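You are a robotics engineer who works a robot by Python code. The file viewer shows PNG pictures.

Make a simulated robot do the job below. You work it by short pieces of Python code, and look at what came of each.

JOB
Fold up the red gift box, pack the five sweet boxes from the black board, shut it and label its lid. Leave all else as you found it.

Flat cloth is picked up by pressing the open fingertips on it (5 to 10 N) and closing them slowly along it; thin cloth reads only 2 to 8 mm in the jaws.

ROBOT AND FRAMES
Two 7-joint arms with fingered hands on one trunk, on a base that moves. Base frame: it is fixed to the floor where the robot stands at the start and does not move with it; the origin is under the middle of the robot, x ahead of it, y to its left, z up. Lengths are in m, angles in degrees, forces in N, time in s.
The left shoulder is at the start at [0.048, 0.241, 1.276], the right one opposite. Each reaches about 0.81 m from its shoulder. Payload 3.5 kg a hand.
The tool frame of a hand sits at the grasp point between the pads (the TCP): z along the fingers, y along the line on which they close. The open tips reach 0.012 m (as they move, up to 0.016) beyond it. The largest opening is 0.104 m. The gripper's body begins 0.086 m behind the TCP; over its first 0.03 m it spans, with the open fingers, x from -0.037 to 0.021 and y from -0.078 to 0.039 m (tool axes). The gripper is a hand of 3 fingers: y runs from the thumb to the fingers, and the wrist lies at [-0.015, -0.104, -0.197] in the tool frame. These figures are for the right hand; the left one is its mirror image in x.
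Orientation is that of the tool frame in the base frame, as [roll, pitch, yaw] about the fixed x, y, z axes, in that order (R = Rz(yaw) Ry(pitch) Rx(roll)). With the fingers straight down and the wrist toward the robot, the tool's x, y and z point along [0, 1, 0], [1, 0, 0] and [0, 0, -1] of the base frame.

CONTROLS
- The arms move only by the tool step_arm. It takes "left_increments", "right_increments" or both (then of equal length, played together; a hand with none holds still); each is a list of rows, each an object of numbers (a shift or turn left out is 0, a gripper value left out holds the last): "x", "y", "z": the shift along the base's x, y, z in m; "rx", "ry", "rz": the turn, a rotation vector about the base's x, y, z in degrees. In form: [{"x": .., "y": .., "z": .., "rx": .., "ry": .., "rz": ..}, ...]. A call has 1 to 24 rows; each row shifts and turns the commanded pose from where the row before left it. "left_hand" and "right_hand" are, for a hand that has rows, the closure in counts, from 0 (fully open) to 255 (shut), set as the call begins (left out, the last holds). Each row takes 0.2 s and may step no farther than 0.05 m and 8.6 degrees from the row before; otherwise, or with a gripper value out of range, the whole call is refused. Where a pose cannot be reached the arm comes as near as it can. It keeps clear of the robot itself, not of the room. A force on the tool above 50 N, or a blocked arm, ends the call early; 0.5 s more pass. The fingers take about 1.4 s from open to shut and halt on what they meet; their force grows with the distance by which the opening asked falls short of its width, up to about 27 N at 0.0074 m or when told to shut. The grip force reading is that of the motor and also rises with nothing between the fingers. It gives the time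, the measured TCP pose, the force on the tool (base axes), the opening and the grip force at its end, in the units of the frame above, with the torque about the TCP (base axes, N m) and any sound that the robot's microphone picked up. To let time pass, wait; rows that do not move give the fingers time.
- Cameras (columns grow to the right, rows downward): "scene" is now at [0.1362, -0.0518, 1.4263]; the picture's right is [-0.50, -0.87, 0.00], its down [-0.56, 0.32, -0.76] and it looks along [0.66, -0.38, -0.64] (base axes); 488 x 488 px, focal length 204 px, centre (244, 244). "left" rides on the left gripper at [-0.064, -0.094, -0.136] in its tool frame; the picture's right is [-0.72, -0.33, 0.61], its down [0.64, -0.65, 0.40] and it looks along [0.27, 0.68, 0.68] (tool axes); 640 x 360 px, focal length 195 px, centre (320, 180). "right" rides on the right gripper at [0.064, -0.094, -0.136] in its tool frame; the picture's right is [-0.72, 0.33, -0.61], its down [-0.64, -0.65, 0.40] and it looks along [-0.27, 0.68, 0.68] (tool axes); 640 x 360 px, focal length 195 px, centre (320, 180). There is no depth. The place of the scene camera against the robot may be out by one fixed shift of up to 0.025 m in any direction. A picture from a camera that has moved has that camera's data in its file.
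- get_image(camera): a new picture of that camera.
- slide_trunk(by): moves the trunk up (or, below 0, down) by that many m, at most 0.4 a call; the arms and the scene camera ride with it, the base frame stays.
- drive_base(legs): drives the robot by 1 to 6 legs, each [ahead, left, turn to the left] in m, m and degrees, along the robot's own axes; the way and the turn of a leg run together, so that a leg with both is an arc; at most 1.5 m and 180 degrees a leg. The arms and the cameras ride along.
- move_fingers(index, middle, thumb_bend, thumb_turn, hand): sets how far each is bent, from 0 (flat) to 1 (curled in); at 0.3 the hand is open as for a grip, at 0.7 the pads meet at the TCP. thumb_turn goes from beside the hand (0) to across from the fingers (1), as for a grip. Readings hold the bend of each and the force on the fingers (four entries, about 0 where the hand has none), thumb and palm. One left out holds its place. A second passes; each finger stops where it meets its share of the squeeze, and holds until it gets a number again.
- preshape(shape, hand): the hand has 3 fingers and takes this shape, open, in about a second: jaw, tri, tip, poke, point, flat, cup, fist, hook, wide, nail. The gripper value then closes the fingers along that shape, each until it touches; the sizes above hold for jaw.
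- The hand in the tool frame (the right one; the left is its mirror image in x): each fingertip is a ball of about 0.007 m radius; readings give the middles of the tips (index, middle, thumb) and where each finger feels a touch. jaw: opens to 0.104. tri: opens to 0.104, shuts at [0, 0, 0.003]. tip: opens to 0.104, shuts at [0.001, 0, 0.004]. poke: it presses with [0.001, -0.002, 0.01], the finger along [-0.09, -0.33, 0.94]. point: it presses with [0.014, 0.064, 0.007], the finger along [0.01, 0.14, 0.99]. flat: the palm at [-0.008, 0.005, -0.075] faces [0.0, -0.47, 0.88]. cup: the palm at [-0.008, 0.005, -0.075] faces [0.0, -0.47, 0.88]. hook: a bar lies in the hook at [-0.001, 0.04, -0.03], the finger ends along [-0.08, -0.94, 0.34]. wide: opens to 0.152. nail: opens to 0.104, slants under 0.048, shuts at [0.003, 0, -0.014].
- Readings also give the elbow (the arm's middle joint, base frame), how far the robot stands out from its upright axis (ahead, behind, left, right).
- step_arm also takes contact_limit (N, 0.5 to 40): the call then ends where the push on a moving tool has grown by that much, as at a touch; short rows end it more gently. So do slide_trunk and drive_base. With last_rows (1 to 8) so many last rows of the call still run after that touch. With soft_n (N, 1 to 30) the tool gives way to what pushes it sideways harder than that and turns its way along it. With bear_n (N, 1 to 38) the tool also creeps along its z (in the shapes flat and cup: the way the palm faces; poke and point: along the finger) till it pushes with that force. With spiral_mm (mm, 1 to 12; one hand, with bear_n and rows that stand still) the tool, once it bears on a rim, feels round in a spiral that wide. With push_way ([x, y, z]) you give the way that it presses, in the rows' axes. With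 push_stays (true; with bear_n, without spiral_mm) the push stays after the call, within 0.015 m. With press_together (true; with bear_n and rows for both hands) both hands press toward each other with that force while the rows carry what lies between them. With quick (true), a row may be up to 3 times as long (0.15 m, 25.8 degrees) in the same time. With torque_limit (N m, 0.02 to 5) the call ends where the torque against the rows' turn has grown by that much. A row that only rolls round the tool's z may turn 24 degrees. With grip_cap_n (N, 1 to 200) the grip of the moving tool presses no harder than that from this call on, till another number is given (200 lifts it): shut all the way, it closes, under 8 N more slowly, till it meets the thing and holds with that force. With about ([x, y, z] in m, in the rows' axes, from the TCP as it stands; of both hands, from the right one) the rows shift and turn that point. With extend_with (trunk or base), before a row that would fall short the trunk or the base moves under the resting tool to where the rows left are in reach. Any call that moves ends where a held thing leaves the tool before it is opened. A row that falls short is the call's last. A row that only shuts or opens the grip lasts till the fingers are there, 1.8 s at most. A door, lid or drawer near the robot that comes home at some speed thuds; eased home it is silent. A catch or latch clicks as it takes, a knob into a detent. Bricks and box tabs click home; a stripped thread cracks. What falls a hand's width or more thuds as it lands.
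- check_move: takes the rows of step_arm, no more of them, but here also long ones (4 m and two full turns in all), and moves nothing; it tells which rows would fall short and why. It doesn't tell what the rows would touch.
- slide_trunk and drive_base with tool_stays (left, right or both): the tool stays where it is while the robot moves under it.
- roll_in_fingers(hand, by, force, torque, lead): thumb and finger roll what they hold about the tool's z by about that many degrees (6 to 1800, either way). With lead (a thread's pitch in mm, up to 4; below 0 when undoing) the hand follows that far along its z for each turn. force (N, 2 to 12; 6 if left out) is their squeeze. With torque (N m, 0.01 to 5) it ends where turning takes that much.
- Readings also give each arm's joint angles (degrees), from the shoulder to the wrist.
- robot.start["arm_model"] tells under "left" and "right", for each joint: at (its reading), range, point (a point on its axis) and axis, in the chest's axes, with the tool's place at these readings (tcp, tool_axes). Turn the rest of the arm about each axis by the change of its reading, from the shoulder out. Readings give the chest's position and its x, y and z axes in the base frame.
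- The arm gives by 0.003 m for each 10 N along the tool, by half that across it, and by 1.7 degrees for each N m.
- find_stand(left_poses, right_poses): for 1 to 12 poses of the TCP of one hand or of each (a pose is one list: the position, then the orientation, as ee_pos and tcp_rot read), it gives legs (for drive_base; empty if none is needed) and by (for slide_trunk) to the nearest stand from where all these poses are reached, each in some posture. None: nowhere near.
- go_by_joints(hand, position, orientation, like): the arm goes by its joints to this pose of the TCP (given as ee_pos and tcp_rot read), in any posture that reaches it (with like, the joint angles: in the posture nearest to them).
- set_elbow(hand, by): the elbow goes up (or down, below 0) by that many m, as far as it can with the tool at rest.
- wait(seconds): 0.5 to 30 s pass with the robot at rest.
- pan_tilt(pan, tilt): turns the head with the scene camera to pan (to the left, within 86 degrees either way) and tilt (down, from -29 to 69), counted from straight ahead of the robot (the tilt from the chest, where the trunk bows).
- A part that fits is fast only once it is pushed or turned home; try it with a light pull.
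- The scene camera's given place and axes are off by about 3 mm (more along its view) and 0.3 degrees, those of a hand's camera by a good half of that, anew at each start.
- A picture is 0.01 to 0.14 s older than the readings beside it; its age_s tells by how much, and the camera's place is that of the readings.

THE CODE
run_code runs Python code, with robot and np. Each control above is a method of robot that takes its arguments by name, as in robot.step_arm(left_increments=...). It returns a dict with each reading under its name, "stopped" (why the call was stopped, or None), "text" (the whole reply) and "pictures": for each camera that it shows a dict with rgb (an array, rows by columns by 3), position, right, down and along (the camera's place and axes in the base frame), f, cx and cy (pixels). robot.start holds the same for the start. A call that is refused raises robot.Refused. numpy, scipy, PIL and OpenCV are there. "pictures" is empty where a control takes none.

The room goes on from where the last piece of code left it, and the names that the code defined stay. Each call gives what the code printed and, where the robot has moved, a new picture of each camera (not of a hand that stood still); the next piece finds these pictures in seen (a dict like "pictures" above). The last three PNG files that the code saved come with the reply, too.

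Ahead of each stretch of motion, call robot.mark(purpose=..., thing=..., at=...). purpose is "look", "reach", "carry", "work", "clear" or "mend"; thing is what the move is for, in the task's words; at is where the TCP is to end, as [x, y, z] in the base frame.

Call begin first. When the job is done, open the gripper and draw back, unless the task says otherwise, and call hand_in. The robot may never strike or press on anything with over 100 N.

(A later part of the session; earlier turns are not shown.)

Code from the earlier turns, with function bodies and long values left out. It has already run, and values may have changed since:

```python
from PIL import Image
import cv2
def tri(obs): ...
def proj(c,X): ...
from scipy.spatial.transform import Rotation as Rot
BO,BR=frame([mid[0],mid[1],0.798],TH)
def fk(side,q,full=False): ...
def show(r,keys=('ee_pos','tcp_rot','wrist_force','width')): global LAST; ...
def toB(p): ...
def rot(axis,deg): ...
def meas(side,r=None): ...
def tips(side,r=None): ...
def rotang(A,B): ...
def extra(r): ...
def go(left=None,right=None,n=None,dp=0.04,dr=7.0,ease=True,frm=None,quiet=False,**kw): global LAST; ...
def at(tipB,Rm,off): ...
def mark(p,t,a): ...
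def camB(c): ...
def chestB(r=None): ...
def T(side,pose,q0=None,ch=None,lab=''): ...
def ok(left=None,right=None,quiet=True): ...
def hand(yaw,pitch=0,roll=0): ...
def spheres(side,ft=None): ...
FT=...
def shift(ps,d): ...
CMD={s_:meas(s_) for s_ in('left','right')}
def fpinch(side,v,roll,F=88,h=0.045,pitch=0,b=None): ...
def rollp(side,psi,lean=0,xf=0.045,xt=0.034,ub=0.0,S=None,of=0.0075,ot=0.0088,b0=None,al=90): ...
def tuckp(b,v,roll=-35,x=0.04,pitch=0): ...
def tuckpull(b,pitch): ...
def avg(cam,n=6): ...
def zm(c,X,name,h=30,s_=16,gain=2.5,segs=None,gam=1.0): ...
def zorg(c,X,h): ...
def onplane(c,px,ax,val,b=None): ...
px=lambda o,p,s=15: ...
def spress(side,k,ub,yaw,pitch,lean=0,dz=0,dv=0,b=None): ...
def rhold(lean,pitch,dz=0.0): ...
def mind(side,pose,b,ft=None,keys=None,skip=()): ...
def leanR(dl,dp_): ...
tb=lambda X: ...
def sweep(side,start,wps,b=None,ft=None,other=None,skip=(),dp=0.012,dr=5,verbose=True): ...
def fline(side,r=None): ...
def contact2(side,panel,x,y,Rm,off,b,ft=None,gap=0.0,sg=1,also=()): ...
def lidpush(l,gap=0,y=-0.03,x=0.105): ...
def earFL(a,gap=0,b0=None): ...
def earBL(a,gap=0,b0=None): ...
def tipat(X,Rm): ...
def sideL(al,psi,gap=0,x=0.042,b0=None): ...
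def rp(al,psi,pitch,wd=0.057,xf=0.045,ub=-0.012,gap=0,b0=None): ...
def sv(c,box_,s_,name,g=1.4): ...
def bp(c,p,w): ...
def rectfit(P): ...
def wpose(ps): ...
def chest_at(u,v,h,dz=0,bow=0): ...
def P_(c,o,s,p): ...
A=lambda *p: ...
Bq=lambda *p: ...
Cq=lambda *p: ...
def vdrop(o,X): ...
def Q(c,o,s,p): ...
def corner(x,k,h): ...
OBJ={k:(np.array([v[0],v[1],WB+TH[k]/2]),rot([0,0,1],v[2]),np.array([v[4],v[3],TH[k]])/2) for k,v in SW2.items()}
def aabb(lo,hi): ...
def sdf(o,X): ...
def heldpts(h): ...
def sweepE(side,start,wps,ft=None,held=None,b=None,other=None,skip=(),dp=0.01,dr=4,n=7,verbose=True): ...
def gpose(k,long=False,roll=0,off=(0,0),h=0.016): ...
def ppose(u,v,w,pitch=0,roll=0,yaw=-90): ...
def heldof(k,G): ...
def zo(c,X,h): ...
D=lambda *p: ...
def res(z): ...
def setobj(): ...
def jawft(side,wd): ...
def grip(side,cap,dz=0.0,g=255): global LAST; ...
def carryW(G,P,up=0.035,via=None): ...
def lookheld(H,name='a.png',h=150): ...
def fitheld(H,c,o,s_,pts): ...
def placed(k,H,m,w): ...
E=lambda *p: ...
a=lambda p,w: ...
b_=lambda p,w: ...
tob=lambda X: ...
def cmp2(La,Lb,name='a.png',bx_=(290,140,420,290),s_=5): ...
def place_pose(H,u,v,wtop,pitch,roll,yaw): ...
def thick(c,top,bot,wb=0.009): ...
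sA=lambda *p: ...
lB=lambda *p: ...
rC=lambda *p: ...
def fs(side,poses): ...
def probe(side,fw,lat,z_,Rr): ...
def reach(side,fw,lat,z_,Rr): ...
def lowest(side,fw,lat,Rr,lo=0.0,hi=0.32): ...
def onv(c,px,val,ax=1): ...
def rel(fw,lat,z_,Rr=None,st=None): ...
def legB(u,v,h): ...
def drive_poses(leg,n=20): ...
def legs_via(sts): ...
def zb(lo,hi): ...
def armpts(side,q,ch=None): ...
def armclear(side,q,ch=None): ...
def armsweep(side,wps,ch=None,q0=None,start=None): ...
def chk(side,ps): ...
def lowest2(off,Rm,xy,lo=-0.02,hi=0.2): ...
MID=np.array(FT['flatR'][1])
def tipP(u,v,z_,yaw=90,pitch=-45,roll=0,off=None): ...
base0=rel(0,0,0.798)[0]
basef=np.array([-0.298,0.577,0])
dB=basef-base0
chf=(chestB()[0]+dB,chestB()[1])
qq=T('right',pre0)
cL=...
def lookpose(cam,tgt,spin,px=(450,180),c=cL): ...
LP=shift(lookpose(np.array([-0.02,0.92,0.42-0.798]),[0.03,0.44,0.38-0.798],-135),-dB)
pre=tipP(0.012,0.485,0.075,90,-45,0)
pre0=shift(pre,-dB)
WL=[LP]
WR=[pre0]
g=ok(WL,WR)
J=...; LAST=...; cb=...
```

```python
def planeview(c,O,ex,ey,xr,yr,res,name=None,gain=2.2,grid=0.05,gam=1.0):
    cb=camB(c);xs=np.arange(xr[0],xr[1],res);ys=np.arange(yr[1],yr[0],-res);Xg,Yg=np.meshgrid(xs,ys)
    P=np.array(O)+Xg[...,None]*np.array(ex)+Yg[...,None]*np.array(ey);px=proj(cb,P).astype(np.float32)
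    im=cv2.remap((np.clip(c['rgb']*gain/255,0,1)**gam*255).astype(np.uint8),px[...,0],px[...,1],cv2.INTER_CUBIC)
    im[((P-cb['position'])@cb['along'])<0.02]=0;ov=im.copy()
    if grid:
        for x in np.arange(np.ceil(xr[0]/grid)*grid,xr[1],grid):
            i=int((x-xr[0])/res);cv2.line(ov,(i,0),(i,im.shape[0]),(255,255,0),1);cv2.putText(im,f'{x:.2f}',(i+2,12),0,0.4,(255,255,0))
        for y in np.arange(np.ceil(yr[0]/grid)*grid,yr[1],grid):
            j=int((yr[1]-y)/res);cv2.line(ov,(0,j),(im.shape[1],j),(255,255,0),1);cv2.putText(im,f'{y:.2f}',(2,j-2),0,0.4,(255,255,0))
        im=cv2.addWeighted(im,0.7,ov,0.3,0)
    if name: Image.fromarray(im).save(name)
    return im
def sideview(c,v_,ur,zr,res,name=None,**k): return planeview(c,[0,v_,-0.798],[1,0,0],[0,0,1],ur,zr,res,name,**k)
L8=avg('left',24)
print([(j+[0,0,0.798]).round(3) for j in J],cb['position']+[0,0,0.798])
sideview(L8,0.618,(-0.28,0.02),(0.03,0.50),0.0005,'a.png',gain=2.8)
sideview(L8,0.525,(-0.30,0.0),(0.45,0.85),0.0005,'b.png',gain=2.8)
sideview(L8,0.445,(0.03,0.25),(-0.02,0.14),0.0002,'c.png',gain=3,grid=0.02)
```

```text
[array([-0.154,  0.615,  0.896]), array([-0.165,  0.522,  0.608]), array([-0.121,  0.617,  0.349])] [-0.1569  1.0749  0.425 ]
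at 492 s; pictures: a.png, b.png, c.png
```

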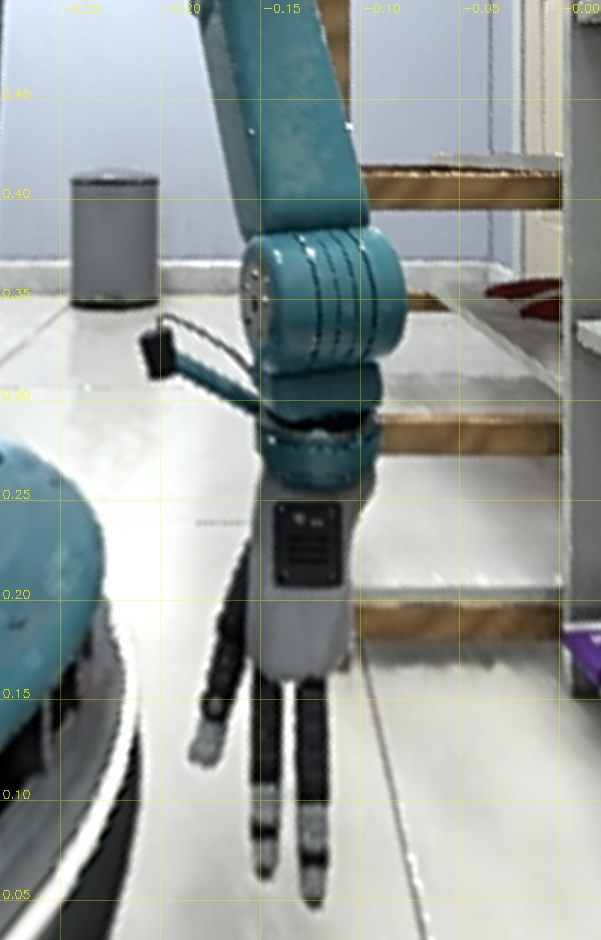

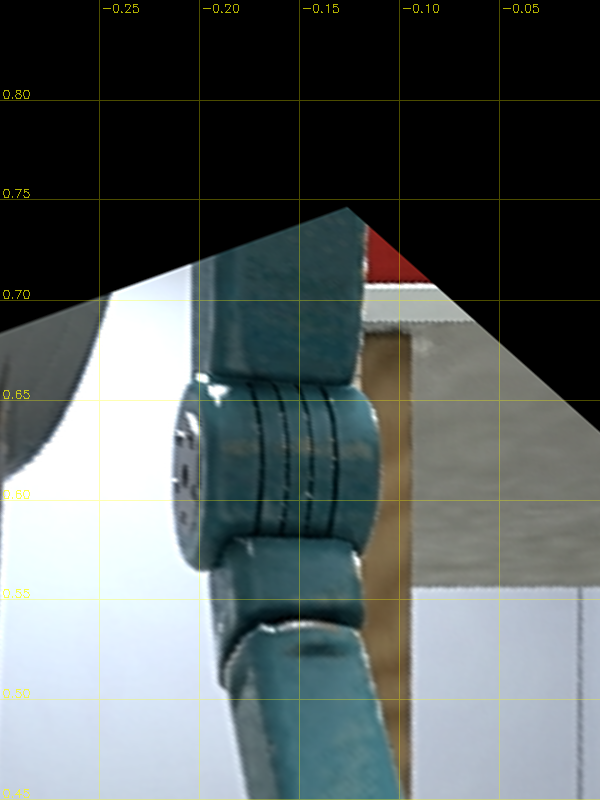

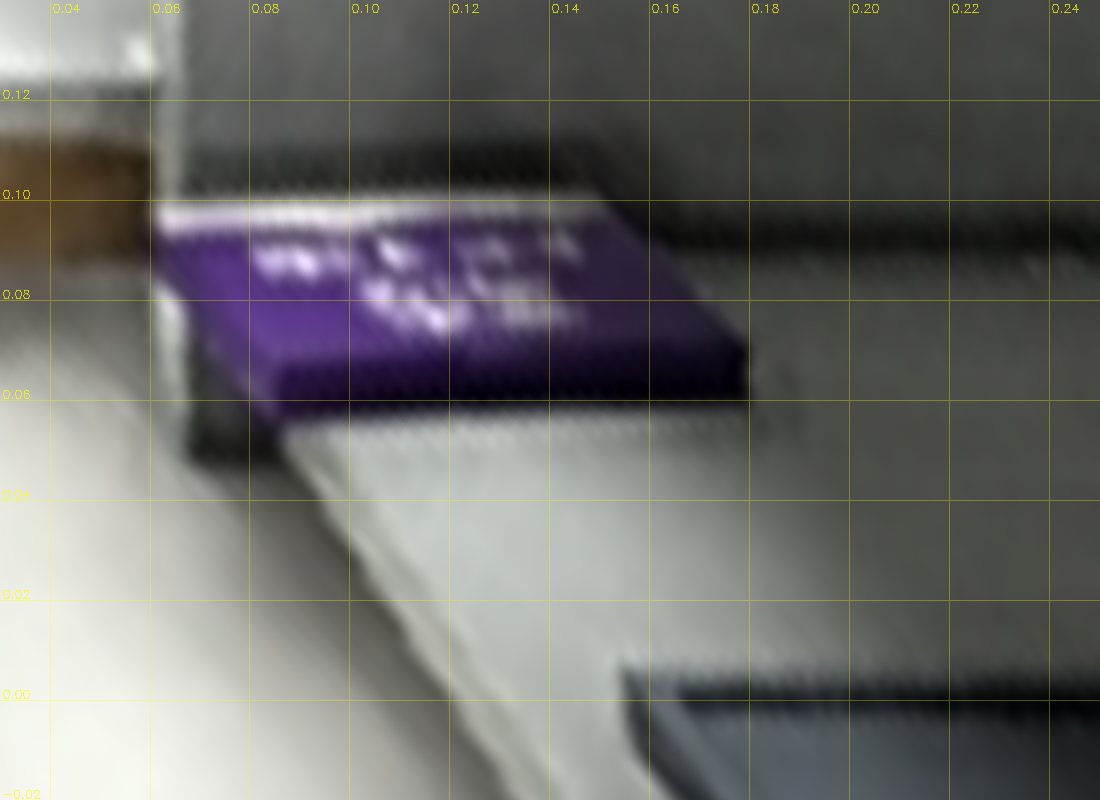

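```python
def fromplane(c,X): p=proj(camB(c),np.array(X,float));return (c,p[0],p[1])
sp=lambda u,z_:fromplane(L8,[u,0.445,z_-0.798])
for k,o in {'FL top':[sp(0.084,0.0675),lB(595,667),rC(292,592),sA(512,915)],'FL top(L only)':[sp(0.084,0.0675),lB(595,667)],'FR top':[sp(0.0605,0.0995),lB(563,520)],'tray':[sp(0.1535,0.008),lB(597,928)],'panel foot':[sp(0.0675,0.047),lB(533,497)]}.items():
    X,e=tri(o);print(k,toB(X).round(4),'z',round(X[2],4),np.round(np.array(e)*1000,1))
R8=avg('right',16);S8=avg('scene',16)
planeview(R8,[0,0,0.066-0.798],[0,-1,0],[1,0,0],(-0.6,-0.3),(0.0,0.2),0.0003,'a.png',gain=1.8,grid=0.02)
planeview(S8,[0,0,0.066-0.798],[0,-1,0],[1,0,0],(-0.6,-0.3),(0.0,0.2),0.0003,'b.png',gain=1.8,grid=0.02)
planeview(L8,[0,0,0.066-0.798],[0,-1,0],[1,0,0],(-0.6,-0.3),(0.0,0.22),0.0003,'c.png',gain=3,grid=0.02)
```

```text
FL top [ 0.0851  0.4416 -0.7336] z 0.0644 [1.1 3.1 4.1 3.3]
FL top(L only) [ 0.0869  0.4396 -0.7336] z 0.0644 [0.9 0.9]
FR top [ 0.0828  0.3844 -0.7299] z 0.0681 [1.4 1.4]
tray [ 0.1113  0.5301 -0.7336] z 0.0644 [0.2 0.2]
panel foot [ 0.099   0.3623 -0.8008] z -0.0028 [2. 2.]
at 492 s; pictures: a.png, b.png, c.png
```

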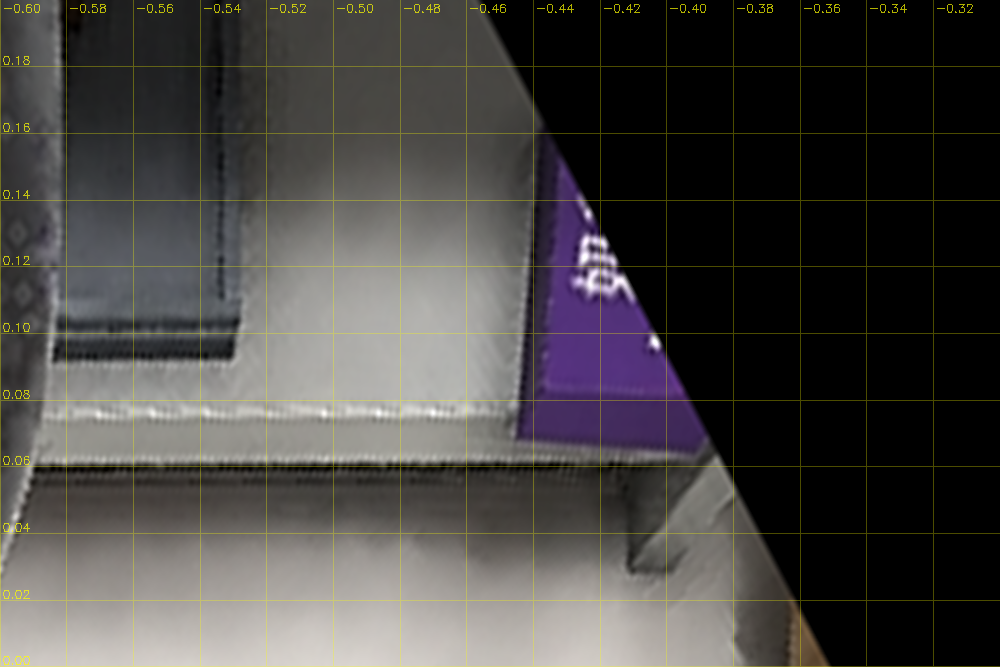

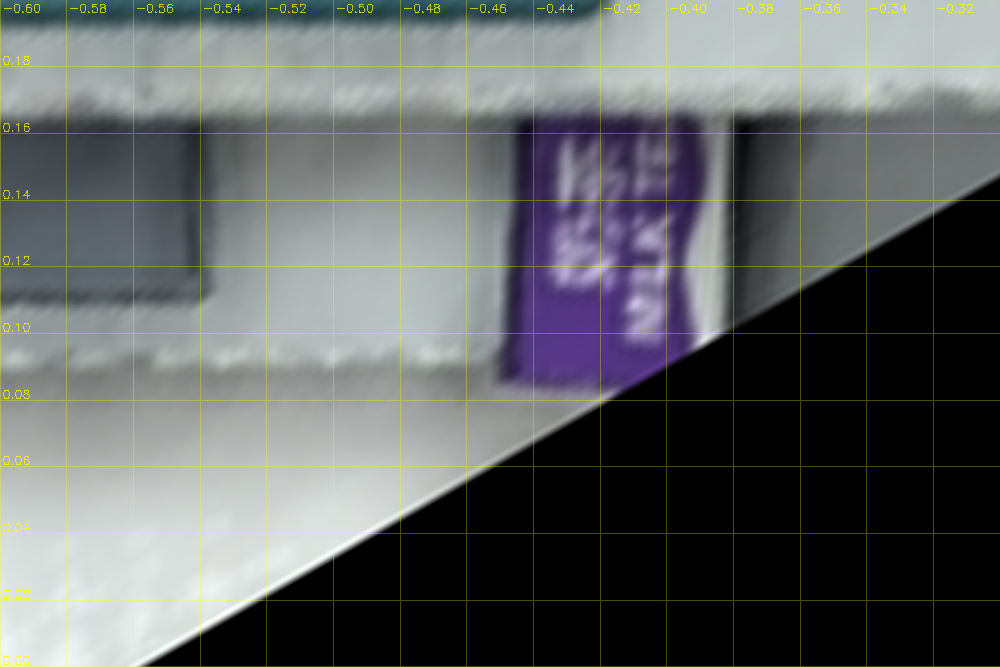

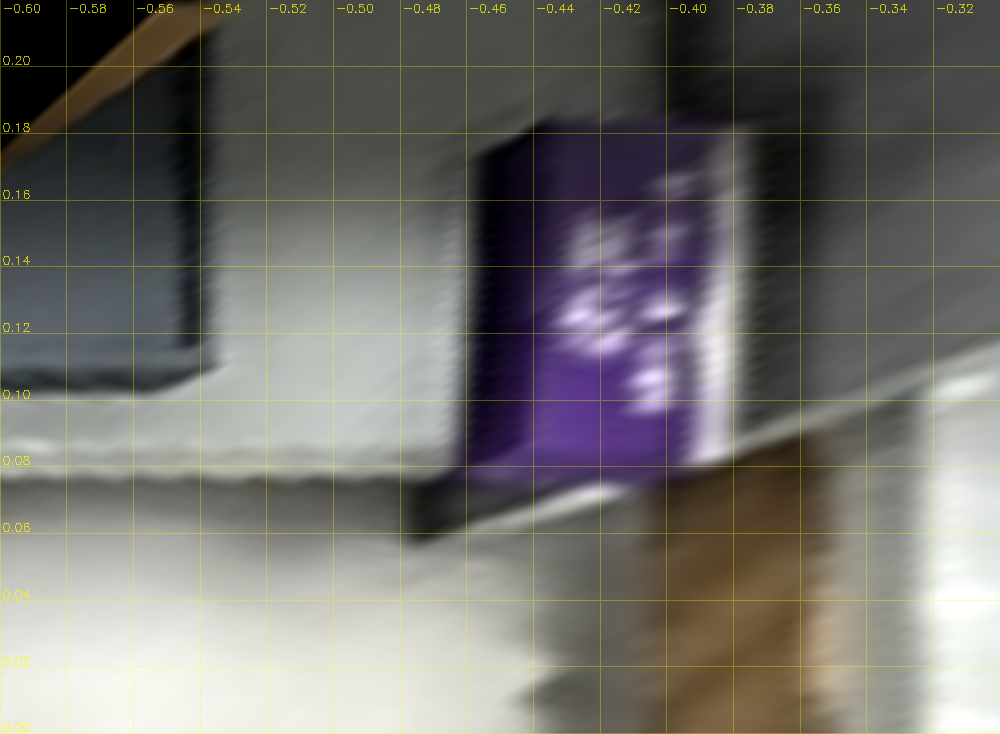

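```python
_sph0=spheres
def spheres(side,ft=None):
    nm,Pp,rs=_sph0(side,ft);rs=rs.copy();Pp=Pp.copy()
    if SLIM:
        i=nm.index('wrist');rs[i]=0.047;rs[i-1]=0.033;rs[i-2]=0.032;rs[i+1]=0.02
    return nm,Pp,rs
SLIM=True
def armpts(side,q,ch=None):
    cp_,C=chestB() if ch is None else ch
    tp,TR,pts,axs=fk(side,q,True);P=cp_+np.array(pts)@C.T;sh,el,wr=P[1],P[3],P[5]
    X=np.vstack([np.linspace(sh,el,13),np.linspace(el,wr,13)]);rs=np.r_[0.065,0.06,np.full(9,0.05),0.055,0.06,0.06,0.05,np.full(10,0.04),0.047]
    return X,rs,(sh,el,wr)
ZB=0.054;OBJ['sh1']=zb([0.092,0.374,0.036],[0.55,1.7,ZB]);OBJ['gtray']=zb([0.11,0.53,ZB],[0.45,1.5,0.065])
WRI=np.array([-0.015,-0.104,-0.197]);MID=np.array([-0.0111,0.1059,-0.0187])
def hangP(u,v,z_,wu,wv,yaw=85,off=None):
    off=MID if off is None else np.array(off);tip=np.array([u,v,z_-0.798]);a=off-WRI;Ln=np.linalg.norm(a)
    d=np.array([u-wu,v-wv,0]);d[2]=-np.sqrt(Ln**2-d@d);R0=hand(yaw,-np.degrees(np.arctan2(a[1],a[2])));a0=R0@a
    ax=np.cross(a0,d);Rm=Rot.from_rotvec(ax/np.linalg.norm(ax)*np.arccos(np.clip(a0@d/Ln**2,-1,1))).as_matrix()@R0
    return (tip-Rm@off,Rm)
base0=rel(0,0,0.798)[0];basef=np.array([-0.295,0.572,0]);dB=basef-base0;chf=(chestB()[0]+dB,chestB()[1])
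pre=hangP(0.015,0.485,0.072,0.012,0.468);pre0=shift(pre,-dB)
qL=T('right',pre0,[0,-3,22,45,-30,-30,-50]);print(armclear('right',qL,chf),[(j+[0,0,.798]).round(3) for j in armpts('right',qL,chf)[2]])
q_=qL
for ps,ft in((hangP(0.115,0.455,0.063,0.04,0.45),FT['flatR']),(hangP(0.115,0.43,0.10,0.04,0.445),FT['flatR']),(hangP(0.115,0.392,0.118,0.04,0.44),FT['flatR']),(hangP(0.075,0.38,0.100,0.04,0.39,90,[0,0,0]),jawft('right',0.035))):
    q_=T('right',ps,q_,chf);print(armclear('right',q_,chf));sweepE('right',ps,[],ft,n=5)
```

```text
[  7.  -0.   1.  50. -15. -34. -44.] e 0.0 0.0 margin 23 elbow [-0.23  0.58 -0.19] wrist [-0.14  0.63 -0.45]
[(15, 'leg', 12), (39, 'table2', 6), (41, 'shelf', 3)] [array([-0.012,  0.455,  0.896]), array([-0.084,  0.415,  0.605]), array([0.012, 0.468, 0.347])]
 [ 16.   2.   3.  35. -46. -21. -12.] e 0.0 0.0 margin 25 elbow [-0.04  0.42 -0.2 ] wrist [ 0.03  0.45 -0.47]
[(15, 'sh2', 25), (29, 'shelf', 4), (34, 'leg', 12)]
[(2, 'sh1', 'middletip', '1/1'), (9, 'sh2', 'flange', '1/1'), (39, 'side', 'thumb0', '1/1'), (56, 'floor', 'middletip', '1/1'), (63, 'gtray', 'index2', '1/1')]
 [  5.   8.  -7.  59. -31. -37. -19.] e 0.0 0.0 margin 31 elbow [-0.08  0.38 -0.19] wrist [ 0.03  0.45 -0.44]
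[(-24, 'leg', 12), (19, 'table2', 6), (39, 'shelf', 3)]
[(5, 'sh2', 'flange', '1/1'), (29, 'side', 'thumb0', '1/1'), (39, 'sh1', 'middletip', '1/1'), (58, 'railL', 'thumb0', '1/1'), (66, 'leg', 'cam', '1/1')]
 [  2.  12. -12.  65. -30. -47. -15.] e 0.0 0.0 margin 35 elbow [-0.08  0.35 -0.18] wrist [ 0.03  0.44 -0.42]
[(-47, 'leg', 12), (7, 'table2', 6), (37, 'side', 25)]
[(4, 'sh2', 'palm', '1/1'), (10, 'side', 'indextip', '1/1'), (44, 'railL', 'thumb0', '1/1'), (57, 'leg', 'cam', '1/1'), (57, 'sh1', 'middletip', '1/1')]
 [ 21.  12. -24.  19. -12.   5. -23.] e 0.0 0.0 margin 17 elbow [ 0.    0.41 -0.2 ] wrist [ 0.03  0.39 -0.48]
[(7, 'side', 25), (11, 'sh2', 25), (14, 'shelf', 5)]
[(7, 'side', 'wrist', '1/1'), (11, 'sh2', 'wrist', '1/1'), (26, 'sh1', 'middletip', '1/1'), (31, 'railL', 'cam', '1/1'), (33, 'railU', 'wrist', '1/1')]
at 492 s; pictures: none, as the robot has not moved
```

```python
basef=np.array([-0.293,0.627,0]);dB=basef-base0;chf=(chestB()[0]+dB,chestB()[1])
print(armclear('right',LAST['right_joint angles'],chf),armclear('left',LAST['left_joint angles'],chf))
sweepE('right',meas('right'),[shift(meas('right'),dB)],n=3);sweepE('left',meas('left'),[shift(meas('left'),dB)],n=3)
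q_=LAST['right_joint angles']
for ps in(hangP(0.115,0.455,0.063,0.038,0.472),hangP(0.115,0.435,0.10,0.036,0.485),hangP(0.115,0.392,0.118,0.036,0.495)):
    q_=T('right',ps,q_,chf);print(armclear('right',q_,chf));sweepE('right',ps,[],n=4)
legs,DP=legs_via([(basef[0],basef[1],30)]);print(legs)
r=robot.drive_base(legs=legs);show(r);extra(r);print(toB([*r['robot x, y, heading'][:2],0.798]),r['robot x, y, heading'][2]-5.95)
for s in('left','right'): CMD[s]=meas(s)
print([(j+[0,0,0.798]).round(3) for j in armpts('right',r['right_joint angles'])[2]],tips('right')+[0,0,0.798])
L9=avg('left',16);R9=avg('right',16)
sideview(L9,0.50,(-0.12,0.25),(0.0,0.75),0.0008,'a.png',gain=2.8)
planeview(R9,[0,0,0.0655-0.798],[0,-1,0],[1,0,0],(-0.56,-0.32),(0.02,0.22),0.00025,'b.png',gain=2,grid=0.02)
```

```text
[(22, 'shelf', 4), (36, 'leg', 12), (41, 'sh2', 25)] [(163, 'sh3', 25), (165, 'sh2', 25), (258, 'shelf', 0)]
[(38, 'sh2', 'flange', '19/19'), (67, 'floor', 'middletip', '1/19'), (69, 'sh1', 'middletip', '19/19')]
[(117, 'sh3', 'cam', '19/19'), (146, 'sh2', 'cam', '19/19'), (266, 'sh4', 'cam', '19/19')]
 [ 17.  14. -32.  33. -34. -28.  12.] e 0.0 0.0 margin 31 elbow [-0.01  0.44 -0.2 ] wrist [ 0.02  0.47 -0.48]
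[(16, 'sh2', 25), (18, 'shelf', 5), (46, 'sh3', 18)]
[(2, 'sh1', 'middletip', '1/1'), (10, 'sh2', 'flange', '1/1'), (49, 'side', 'thumb0', '1/1'), (56, 'floor', 'middletip', '1/1')]
 [  9.  20. -32.  56. -25. -47.   3.] e 0.0 0.0 margin 43 elbow [-0.03  0.4  -0.18] wrist [ 0.02  0.49 -0.44]
[(15, 'leg', 12), (25, 'shelf', 4), (38, 'sh2', 25)]
[(8, 'sh2', 'flange', '1/1'), (39, 'sh1', 'middletip', '1/1'), (49, 'side', 'thumb0', '1/1'), (82, 'railL', 'thumb0', '1/1')]
 [  9.  20. -32.  57. -27. -60.   2.] e 0.0 0.0 margin 43 elbow [-0.03  0.4  -0.18] wrist [ 0.02  0.5  -0.44]
[(16, 'leg', 12), (25, 'shelf', 4), (40, 'sh2', 25)]
[(8, 'sh2', 'palm', '1/1'), (11, 'side', 'middletip', '1/1'), (57, 'sh1', 'middletip', '1/1'), (65, 'railL', 'thumb2', '1/1')]
[[0.07168974727572855, -0.16346153412768635, 0.05000000000000426]]
t 493.9 stopped: None
L B [-0.0896  0.8192 -0.4311] z [-0.09 -0.95  0.3 ] y [ 0.03 -0.3  -0.95] F [ 0.3 -0.   0.2] w 0.0394 ff [0.0, 0.0, 0.1, 0.0, 0.1, 0.0] q [ 23.  14. -22.  62.  78. -91.  45.]
R B [ 0.0075  0.4477 -0.6624] z [-0.   -0.71 -0.71] y [-0.    0.71 -0.71] F [-0.   0.6  0.1] w 0.0 ff [0.0, 0.0, 0.1, 0.0, 0.0, 0.1] q [ 13.  18. -40.  51.   2. -36. -19.]
  >> stops so far: 1, the hardest at 79 N
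[-0.2953  0.6274  0.    ] 29.95
[array([-0.011,  0.512,  0.896]), array([-0.023,  0.418,  0.608]), array([0.022, 0.514, 0.348])] [[-0.0042  0.5322  0.0843]
 [ 0.0183  0.5359  0.0741]
 [-0.0328  0.5207  0.1289]]
at 494 s; pictures: scene, right, left, a.png, b.png
```

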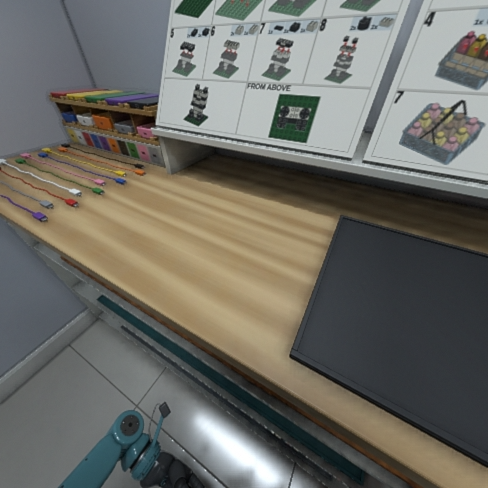

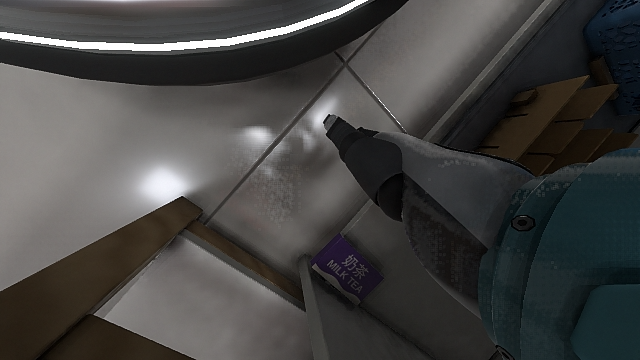

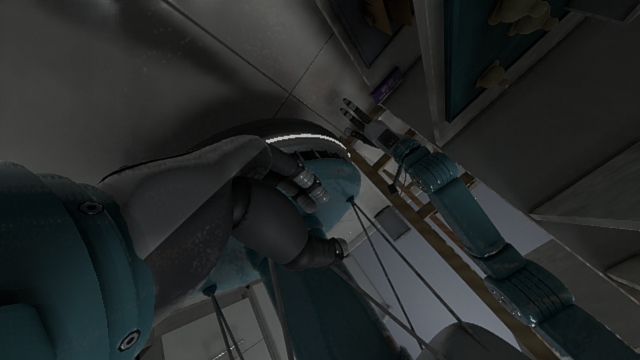

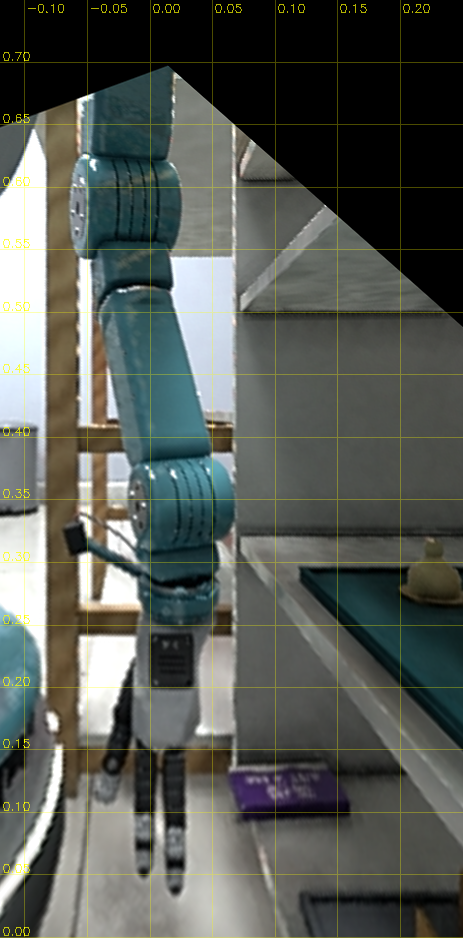

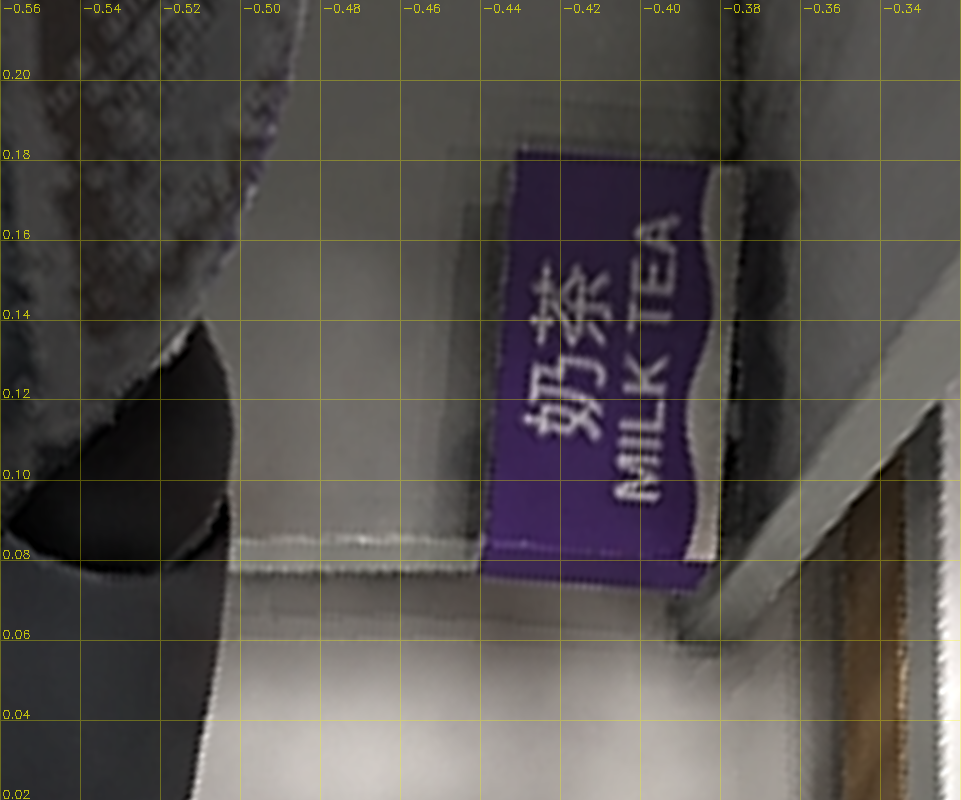

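```python
L9=avg('left',32)
planeview(L9,[0,0,0.0655-0.798],[0,-1,0],[1,0,0],(-0.56,-0.32),(0.02,0.22),0.00025,'a.png',gain=4,grid=0.02)
sideview(L9,0.536,(-0.06,0.06),(0.04,0.16),0.0002,'b.png',gain=3,grid=0.02)
print(camB(R9)['position']+[0,0,0.798],camB(L9)['position']+[0,0,0.798])
```

```text
[-0.0565  0.4753  0.3004] [-0.0153  0.9706  0.4239]
at 494 s; pictures: a.png, b.png
```

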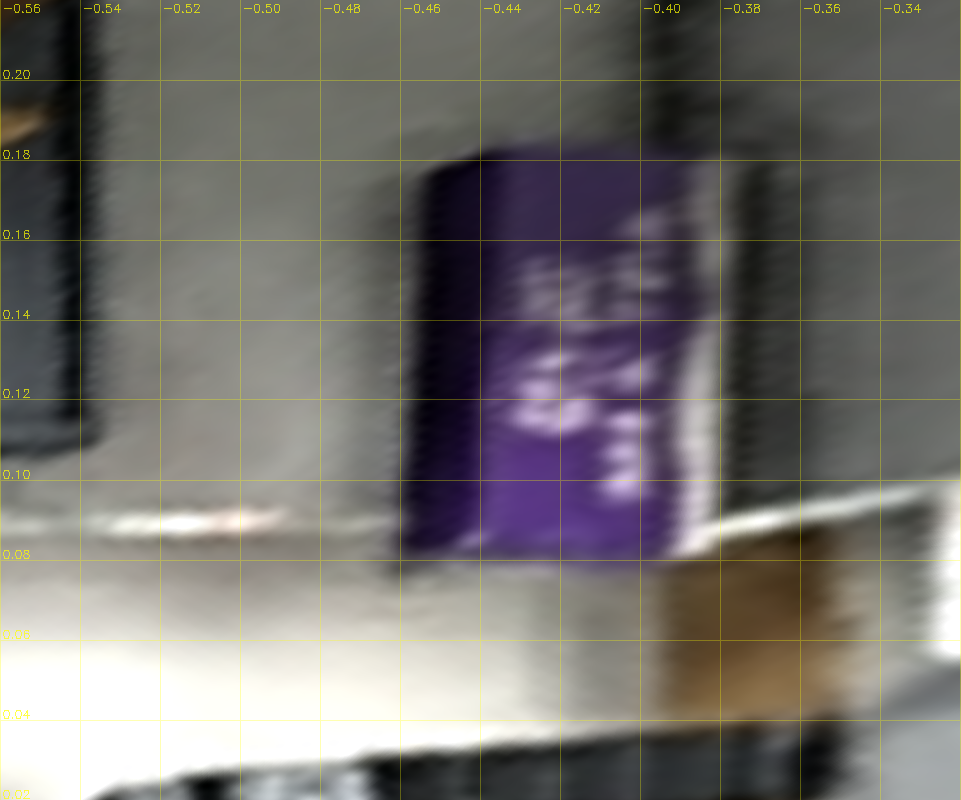

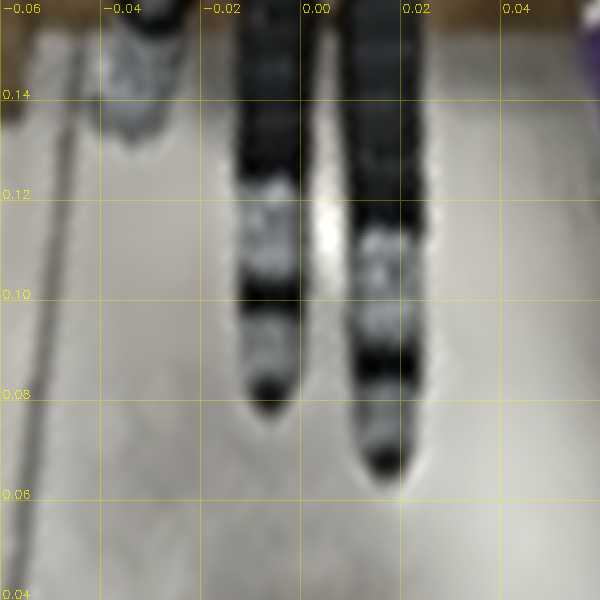

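```python
ZB=0.0515;OBJ['sh1']=zb([0.092,0.374,0.033],[0.55,1.7,ZB]);OBJ['purple']=(np.array([0.135,0.406,ZB+0.0058-0.798]),rot([0,0,1],-94.5),np.array([0.03,0.0505,0.0058]))
def mt(i=1): return tips('right')[i]+[0,0,0.798]
def st(r=None):
    r=LAST if r is None else r
    print('tip',mt().round(4),'F',(BR.T@np.array(r.get('right_mean force',r['right_wrist_force']))).round(1),'ff',r['right_finger forces'],'q',np.round(r['right_joint angles']),armclear('right',r['right_joint angles'])[:2],[l for l in r['text'].split('\n') if 'right_touch' in l])
W=[hangP(0.06,0.49,0.078,0.03,0.49),hangP(0.112,0.458,0.070,0.037,0.474)]
c1=sweepE('right',meas('right'),W);c2=armsweep('right',W)
if c1>4 and c2>8 and ok(None,W):
    r=go(None,W,dp=0.02,quiet=True);st()
    P1=hangP(0.113,0.453,0.056,0.038,0.472)
    print(chk('right',P1))
    r=go(None,[P1],dp=0.003,ease=False,contact_limit=2.5,quiet=True);st()
    R9=avg('right',8);L9=avg('left',12);sv(R9,(240,60,440,220),5,'a.png',2.0);sideview(L9,0.46,(-0.05,0.2),(0.02,0.42),0.0005,'b.png',gain=3)
```

```text
[(9, 'sh2', 'flange', '11/11'), (11, 'sh1', 'middletip', '11/11'), (13, 'purple', 'indextip', '11/11'), (52, 'side', 'thumb0', '11/11'), (54, 'gtray', 'middletip', '8/11'), (63, 'floor', 'middletip', '11/11'), (81, 'railL', 'thumb0', '11/11')]
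right arm [(21, 'sh2', 25), (21, 'shelf', 4), (46, 'leg', 12)] q end [ 14.  17. -32.  41. -29. -32.   8.] emax 0.0
  >> right joints allow a turn about the tool's z of: [20.0, -40.0]
  >> stops so far: 1, the hardest at 79 N
tip [0.1112 0.4593 0.0708] F [ 0.7  0.4 -0.5] ff [0.1, 0.0, 0.1, 0.0, 0.0, 0.1] q [ 14.  16. -31.  41. -30. -32.   7.] [(21, 'shelf', 4), (23, 'sh2', 25)] []
(True, 'every row is in reach')
  >> right joints allow a turn about the tool's z of: [0.0, 0.0]
  >> stops so far: 1, the hardest at 79 N
  >> stopped in row 5 (right hand): the force on the tool changed by as much as was asked; the commanded pose now lies on the row's line, as far along as the tool got
tip [0.1117 0.4559 0.0574] F [ 0.5 -0.6  1.3] ff [0.1, 1.1, 0.1, 0.0, 0.0, 0.0] q [ 19.  13. -32.  28. -36. -26.  14.] [(15, 'sh2', 25), (16, 'shelf', 5)] ['right_touch: [-, [-0.0073, 0.114, -0.0178], -]']
at 498 s; pictures: scene, right, a.png, b.png
```

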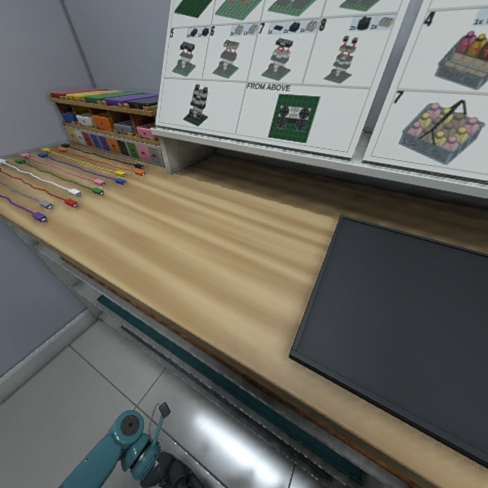

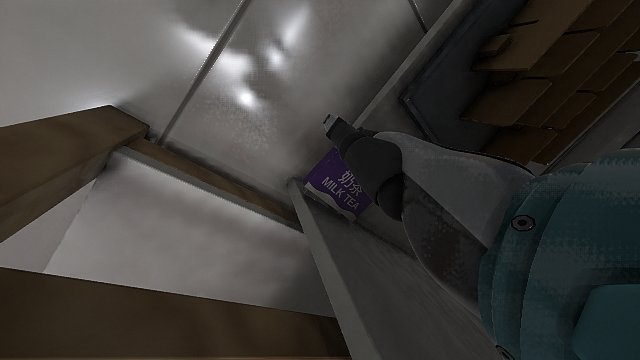

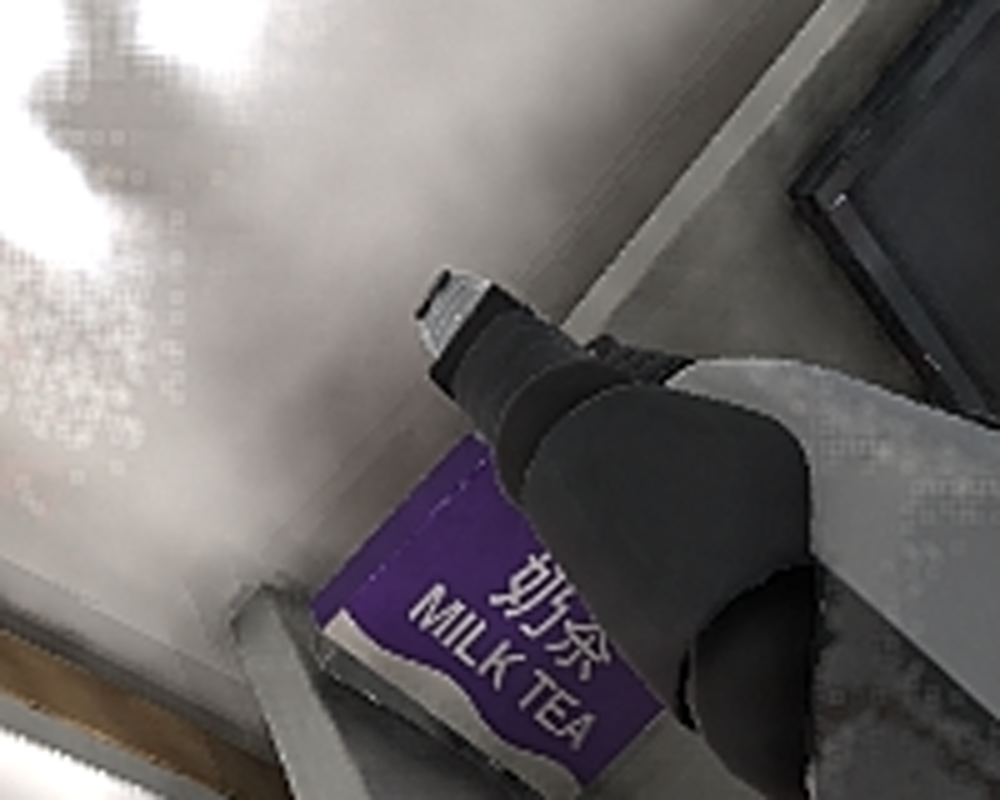

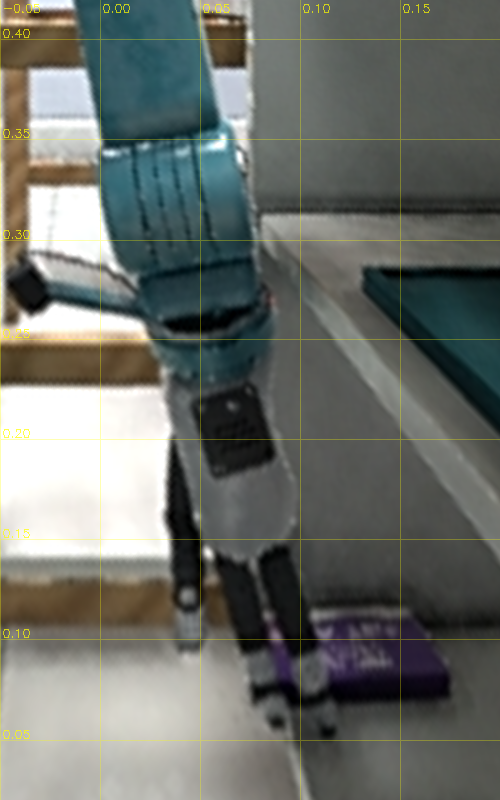

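```python
ZB=0.050;CMD['right']=meas('right')
print(LAST['right_fingertips'])
r=go(None,[hangP(0.113,0.451,0.0585,0.038,0.475)],dp=0.005,ease=False,quiet=True);st()
mark('mend','purple sweet box',hangP(0.115,0.392,0.115,0.036,0.495)[0])
r=go(None,[hangP(0.113,0.430,0.0585,0.038,0.472)],dp=0.003,ease=False,contact_limit=2.5,quiet=True);st();print(LAST['right_fingertips'])
def lookP():
    global R9,L9
    R9=avg('right',8);L9=avg('left',12);sv(R9,(260,90,420,240),6,'a.png',2.2);sideview(L9,0.42,(0.02,0.22),(0.02,0.18),0.00025,'b.png',gain=3.5,grid=0.02)
lookP()
```

```text
[[0.0114, 0.0961, -0.0233], [-0.0111, 0.1059, -0.0187], [0.0402, 0.0566, -0.0467]]
  >> right joints allow a turn about the tool's z of: [0.0, 0.0]
  >> stops so far: 1, the hardest at 79 N
tip [0.1118 0.4498 0.0584] F [-0.3 -1.1  0.3] ff [0.1, 0.2, 0.1, 0.0, 0.0, 0.0] q [ 19.  13. -32.  28. -36. -27.  14.] [(15, 'sh2', 25), (16, 'shelf', 5)] []
  >> right joints allow a turn about the tool's z of: [0.0, 0.0]
  >> stops so far: 1, the hardest at 79 N
tip [0.1135 0.4333 0.0587] F [ 0.7  2.1 -0.3] ff [0.7, 1.2, 0.1, 0.0, 0.0, 0.0] q [ 20.  12. -32.  24. -38. -29.  16.] [(14, 'sh2', 25), (14, 'shelf', 5)] ['right_touch: [[0.0111, 0.0924, -0.0211], [-0.0114, 0.1039, -0.0167], -]']
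[[0.0127, 0.0966, -0.0258], [-0.0103, 0.1066, -0.021], [0.0402, 0.0566, -0.0467]]
at 501 s; pictures: scene, right, a.png, b.png
```

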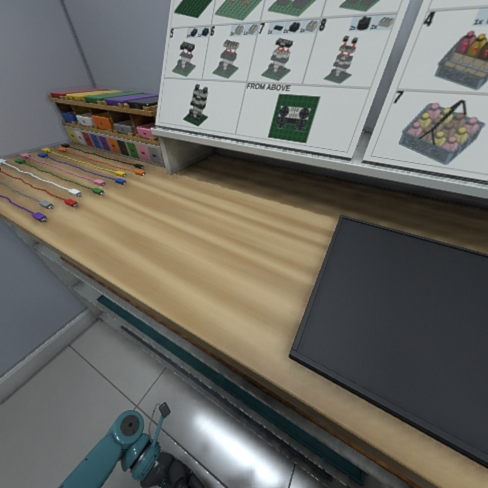

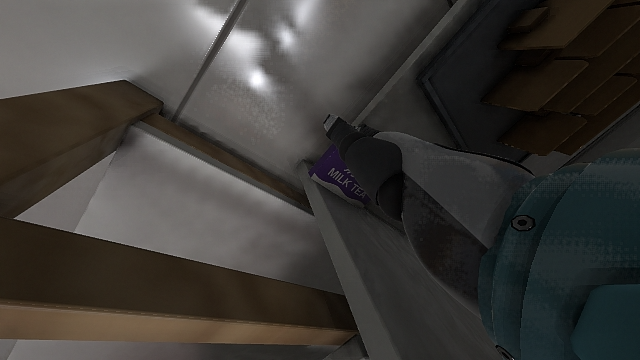

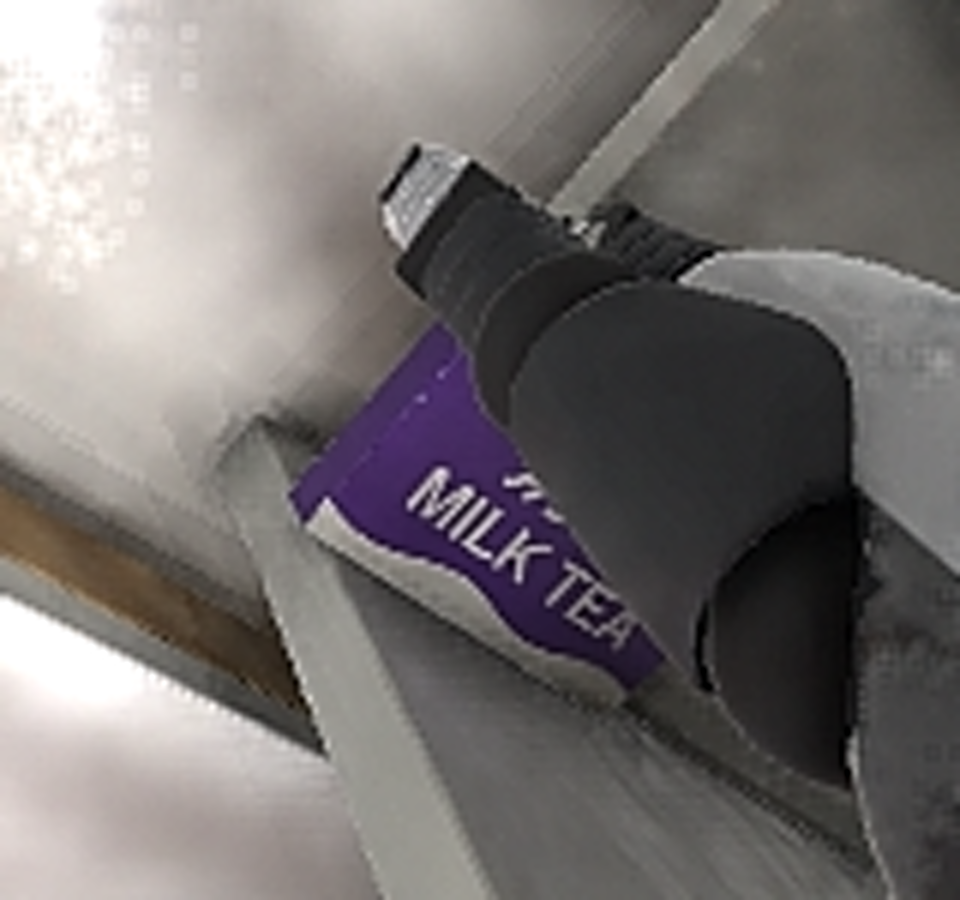

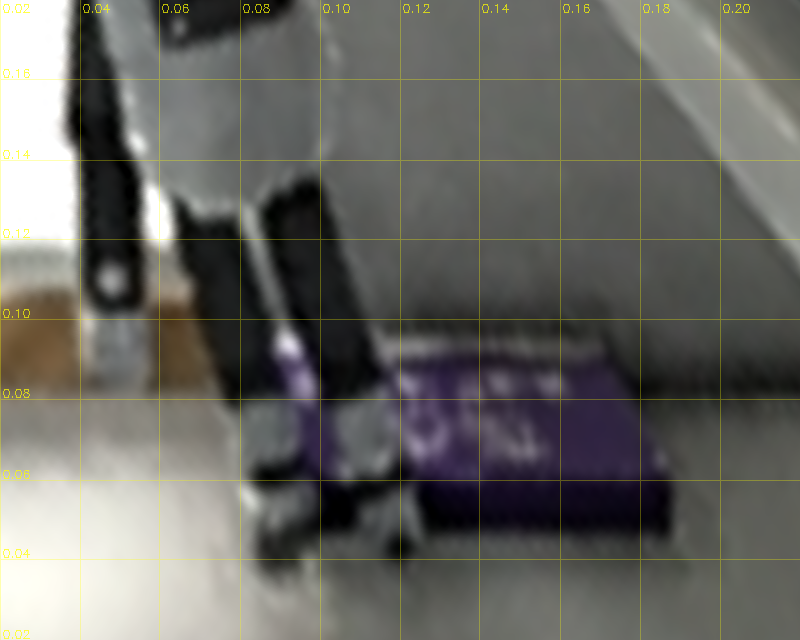

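```python
VW=0.370
def arcP(th,L=None,ds=0):
    L=np.interp(th,[0,30,60,80,90],[0.060,0.0605,0.062,0.063,0.063]) if L is None else L
    a=np.radians(th);s=0.0085-0.0045*a*1.2+ds
    v_=VW+0.0116*np.sin(a)+L*np.cos(a)-s*np.sin(a);z_=ZB+L*np.sin(a)+s*np.cos(a)
    return hangP(0.113,v_,z_,0.037,np.interp(th,[0,30,90],[0.472,0.482,0.485]))
W=[arcP(t) for t in(6,12,18,24,30)]
sweepE('right',meas('right'),[arcP(t) for t in range(10,91,10)],skip=('purple',));armsweep('right',[arcP(t) for t in range(10,91,10)])
r=go(None,W,n=7,quiet=True);st();lookP()
```

```text
[(0, 'sh1', 'middletip', '1/10'), (3, 'side', 'middletip', '10/10'), (8, 'sh2', 'flange', '4/10'), (52, 'floor', 'middletip', '1/10'), (55, 'railL', 'thumb1', '10/10'), (65, 'tshelf', 'middletip', '10/10'), (77, 'gtray', 'index1', '1/10')]
right arm [(12, 'leg', 12), (27, 'shelf', 4), (38, 'sh2', 25)] q end [  8.  18. -28.  55. -29. -57.   0.] emax 0.0
  >> right joints allow a turn about the tool's z of: [30.0, -40.0]
  >> stops so far: 1, the hardest at 79 N
tip [0.1142 0.4274 0.0865] F [0.  3.  1.1] ff [0.1, 3.1, 0.1, 0.0, 0.1, 0.1] q [ 11.  17. -29.  48. -29. -43.   3.] [(24, 'shelf', 4), (27, 'sh2', 25)] ['right_touch: [-, [-0.0098, 0.1068, -0.015], -]']
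at 503 s; pictures: scene, right, a.png, b.png
```

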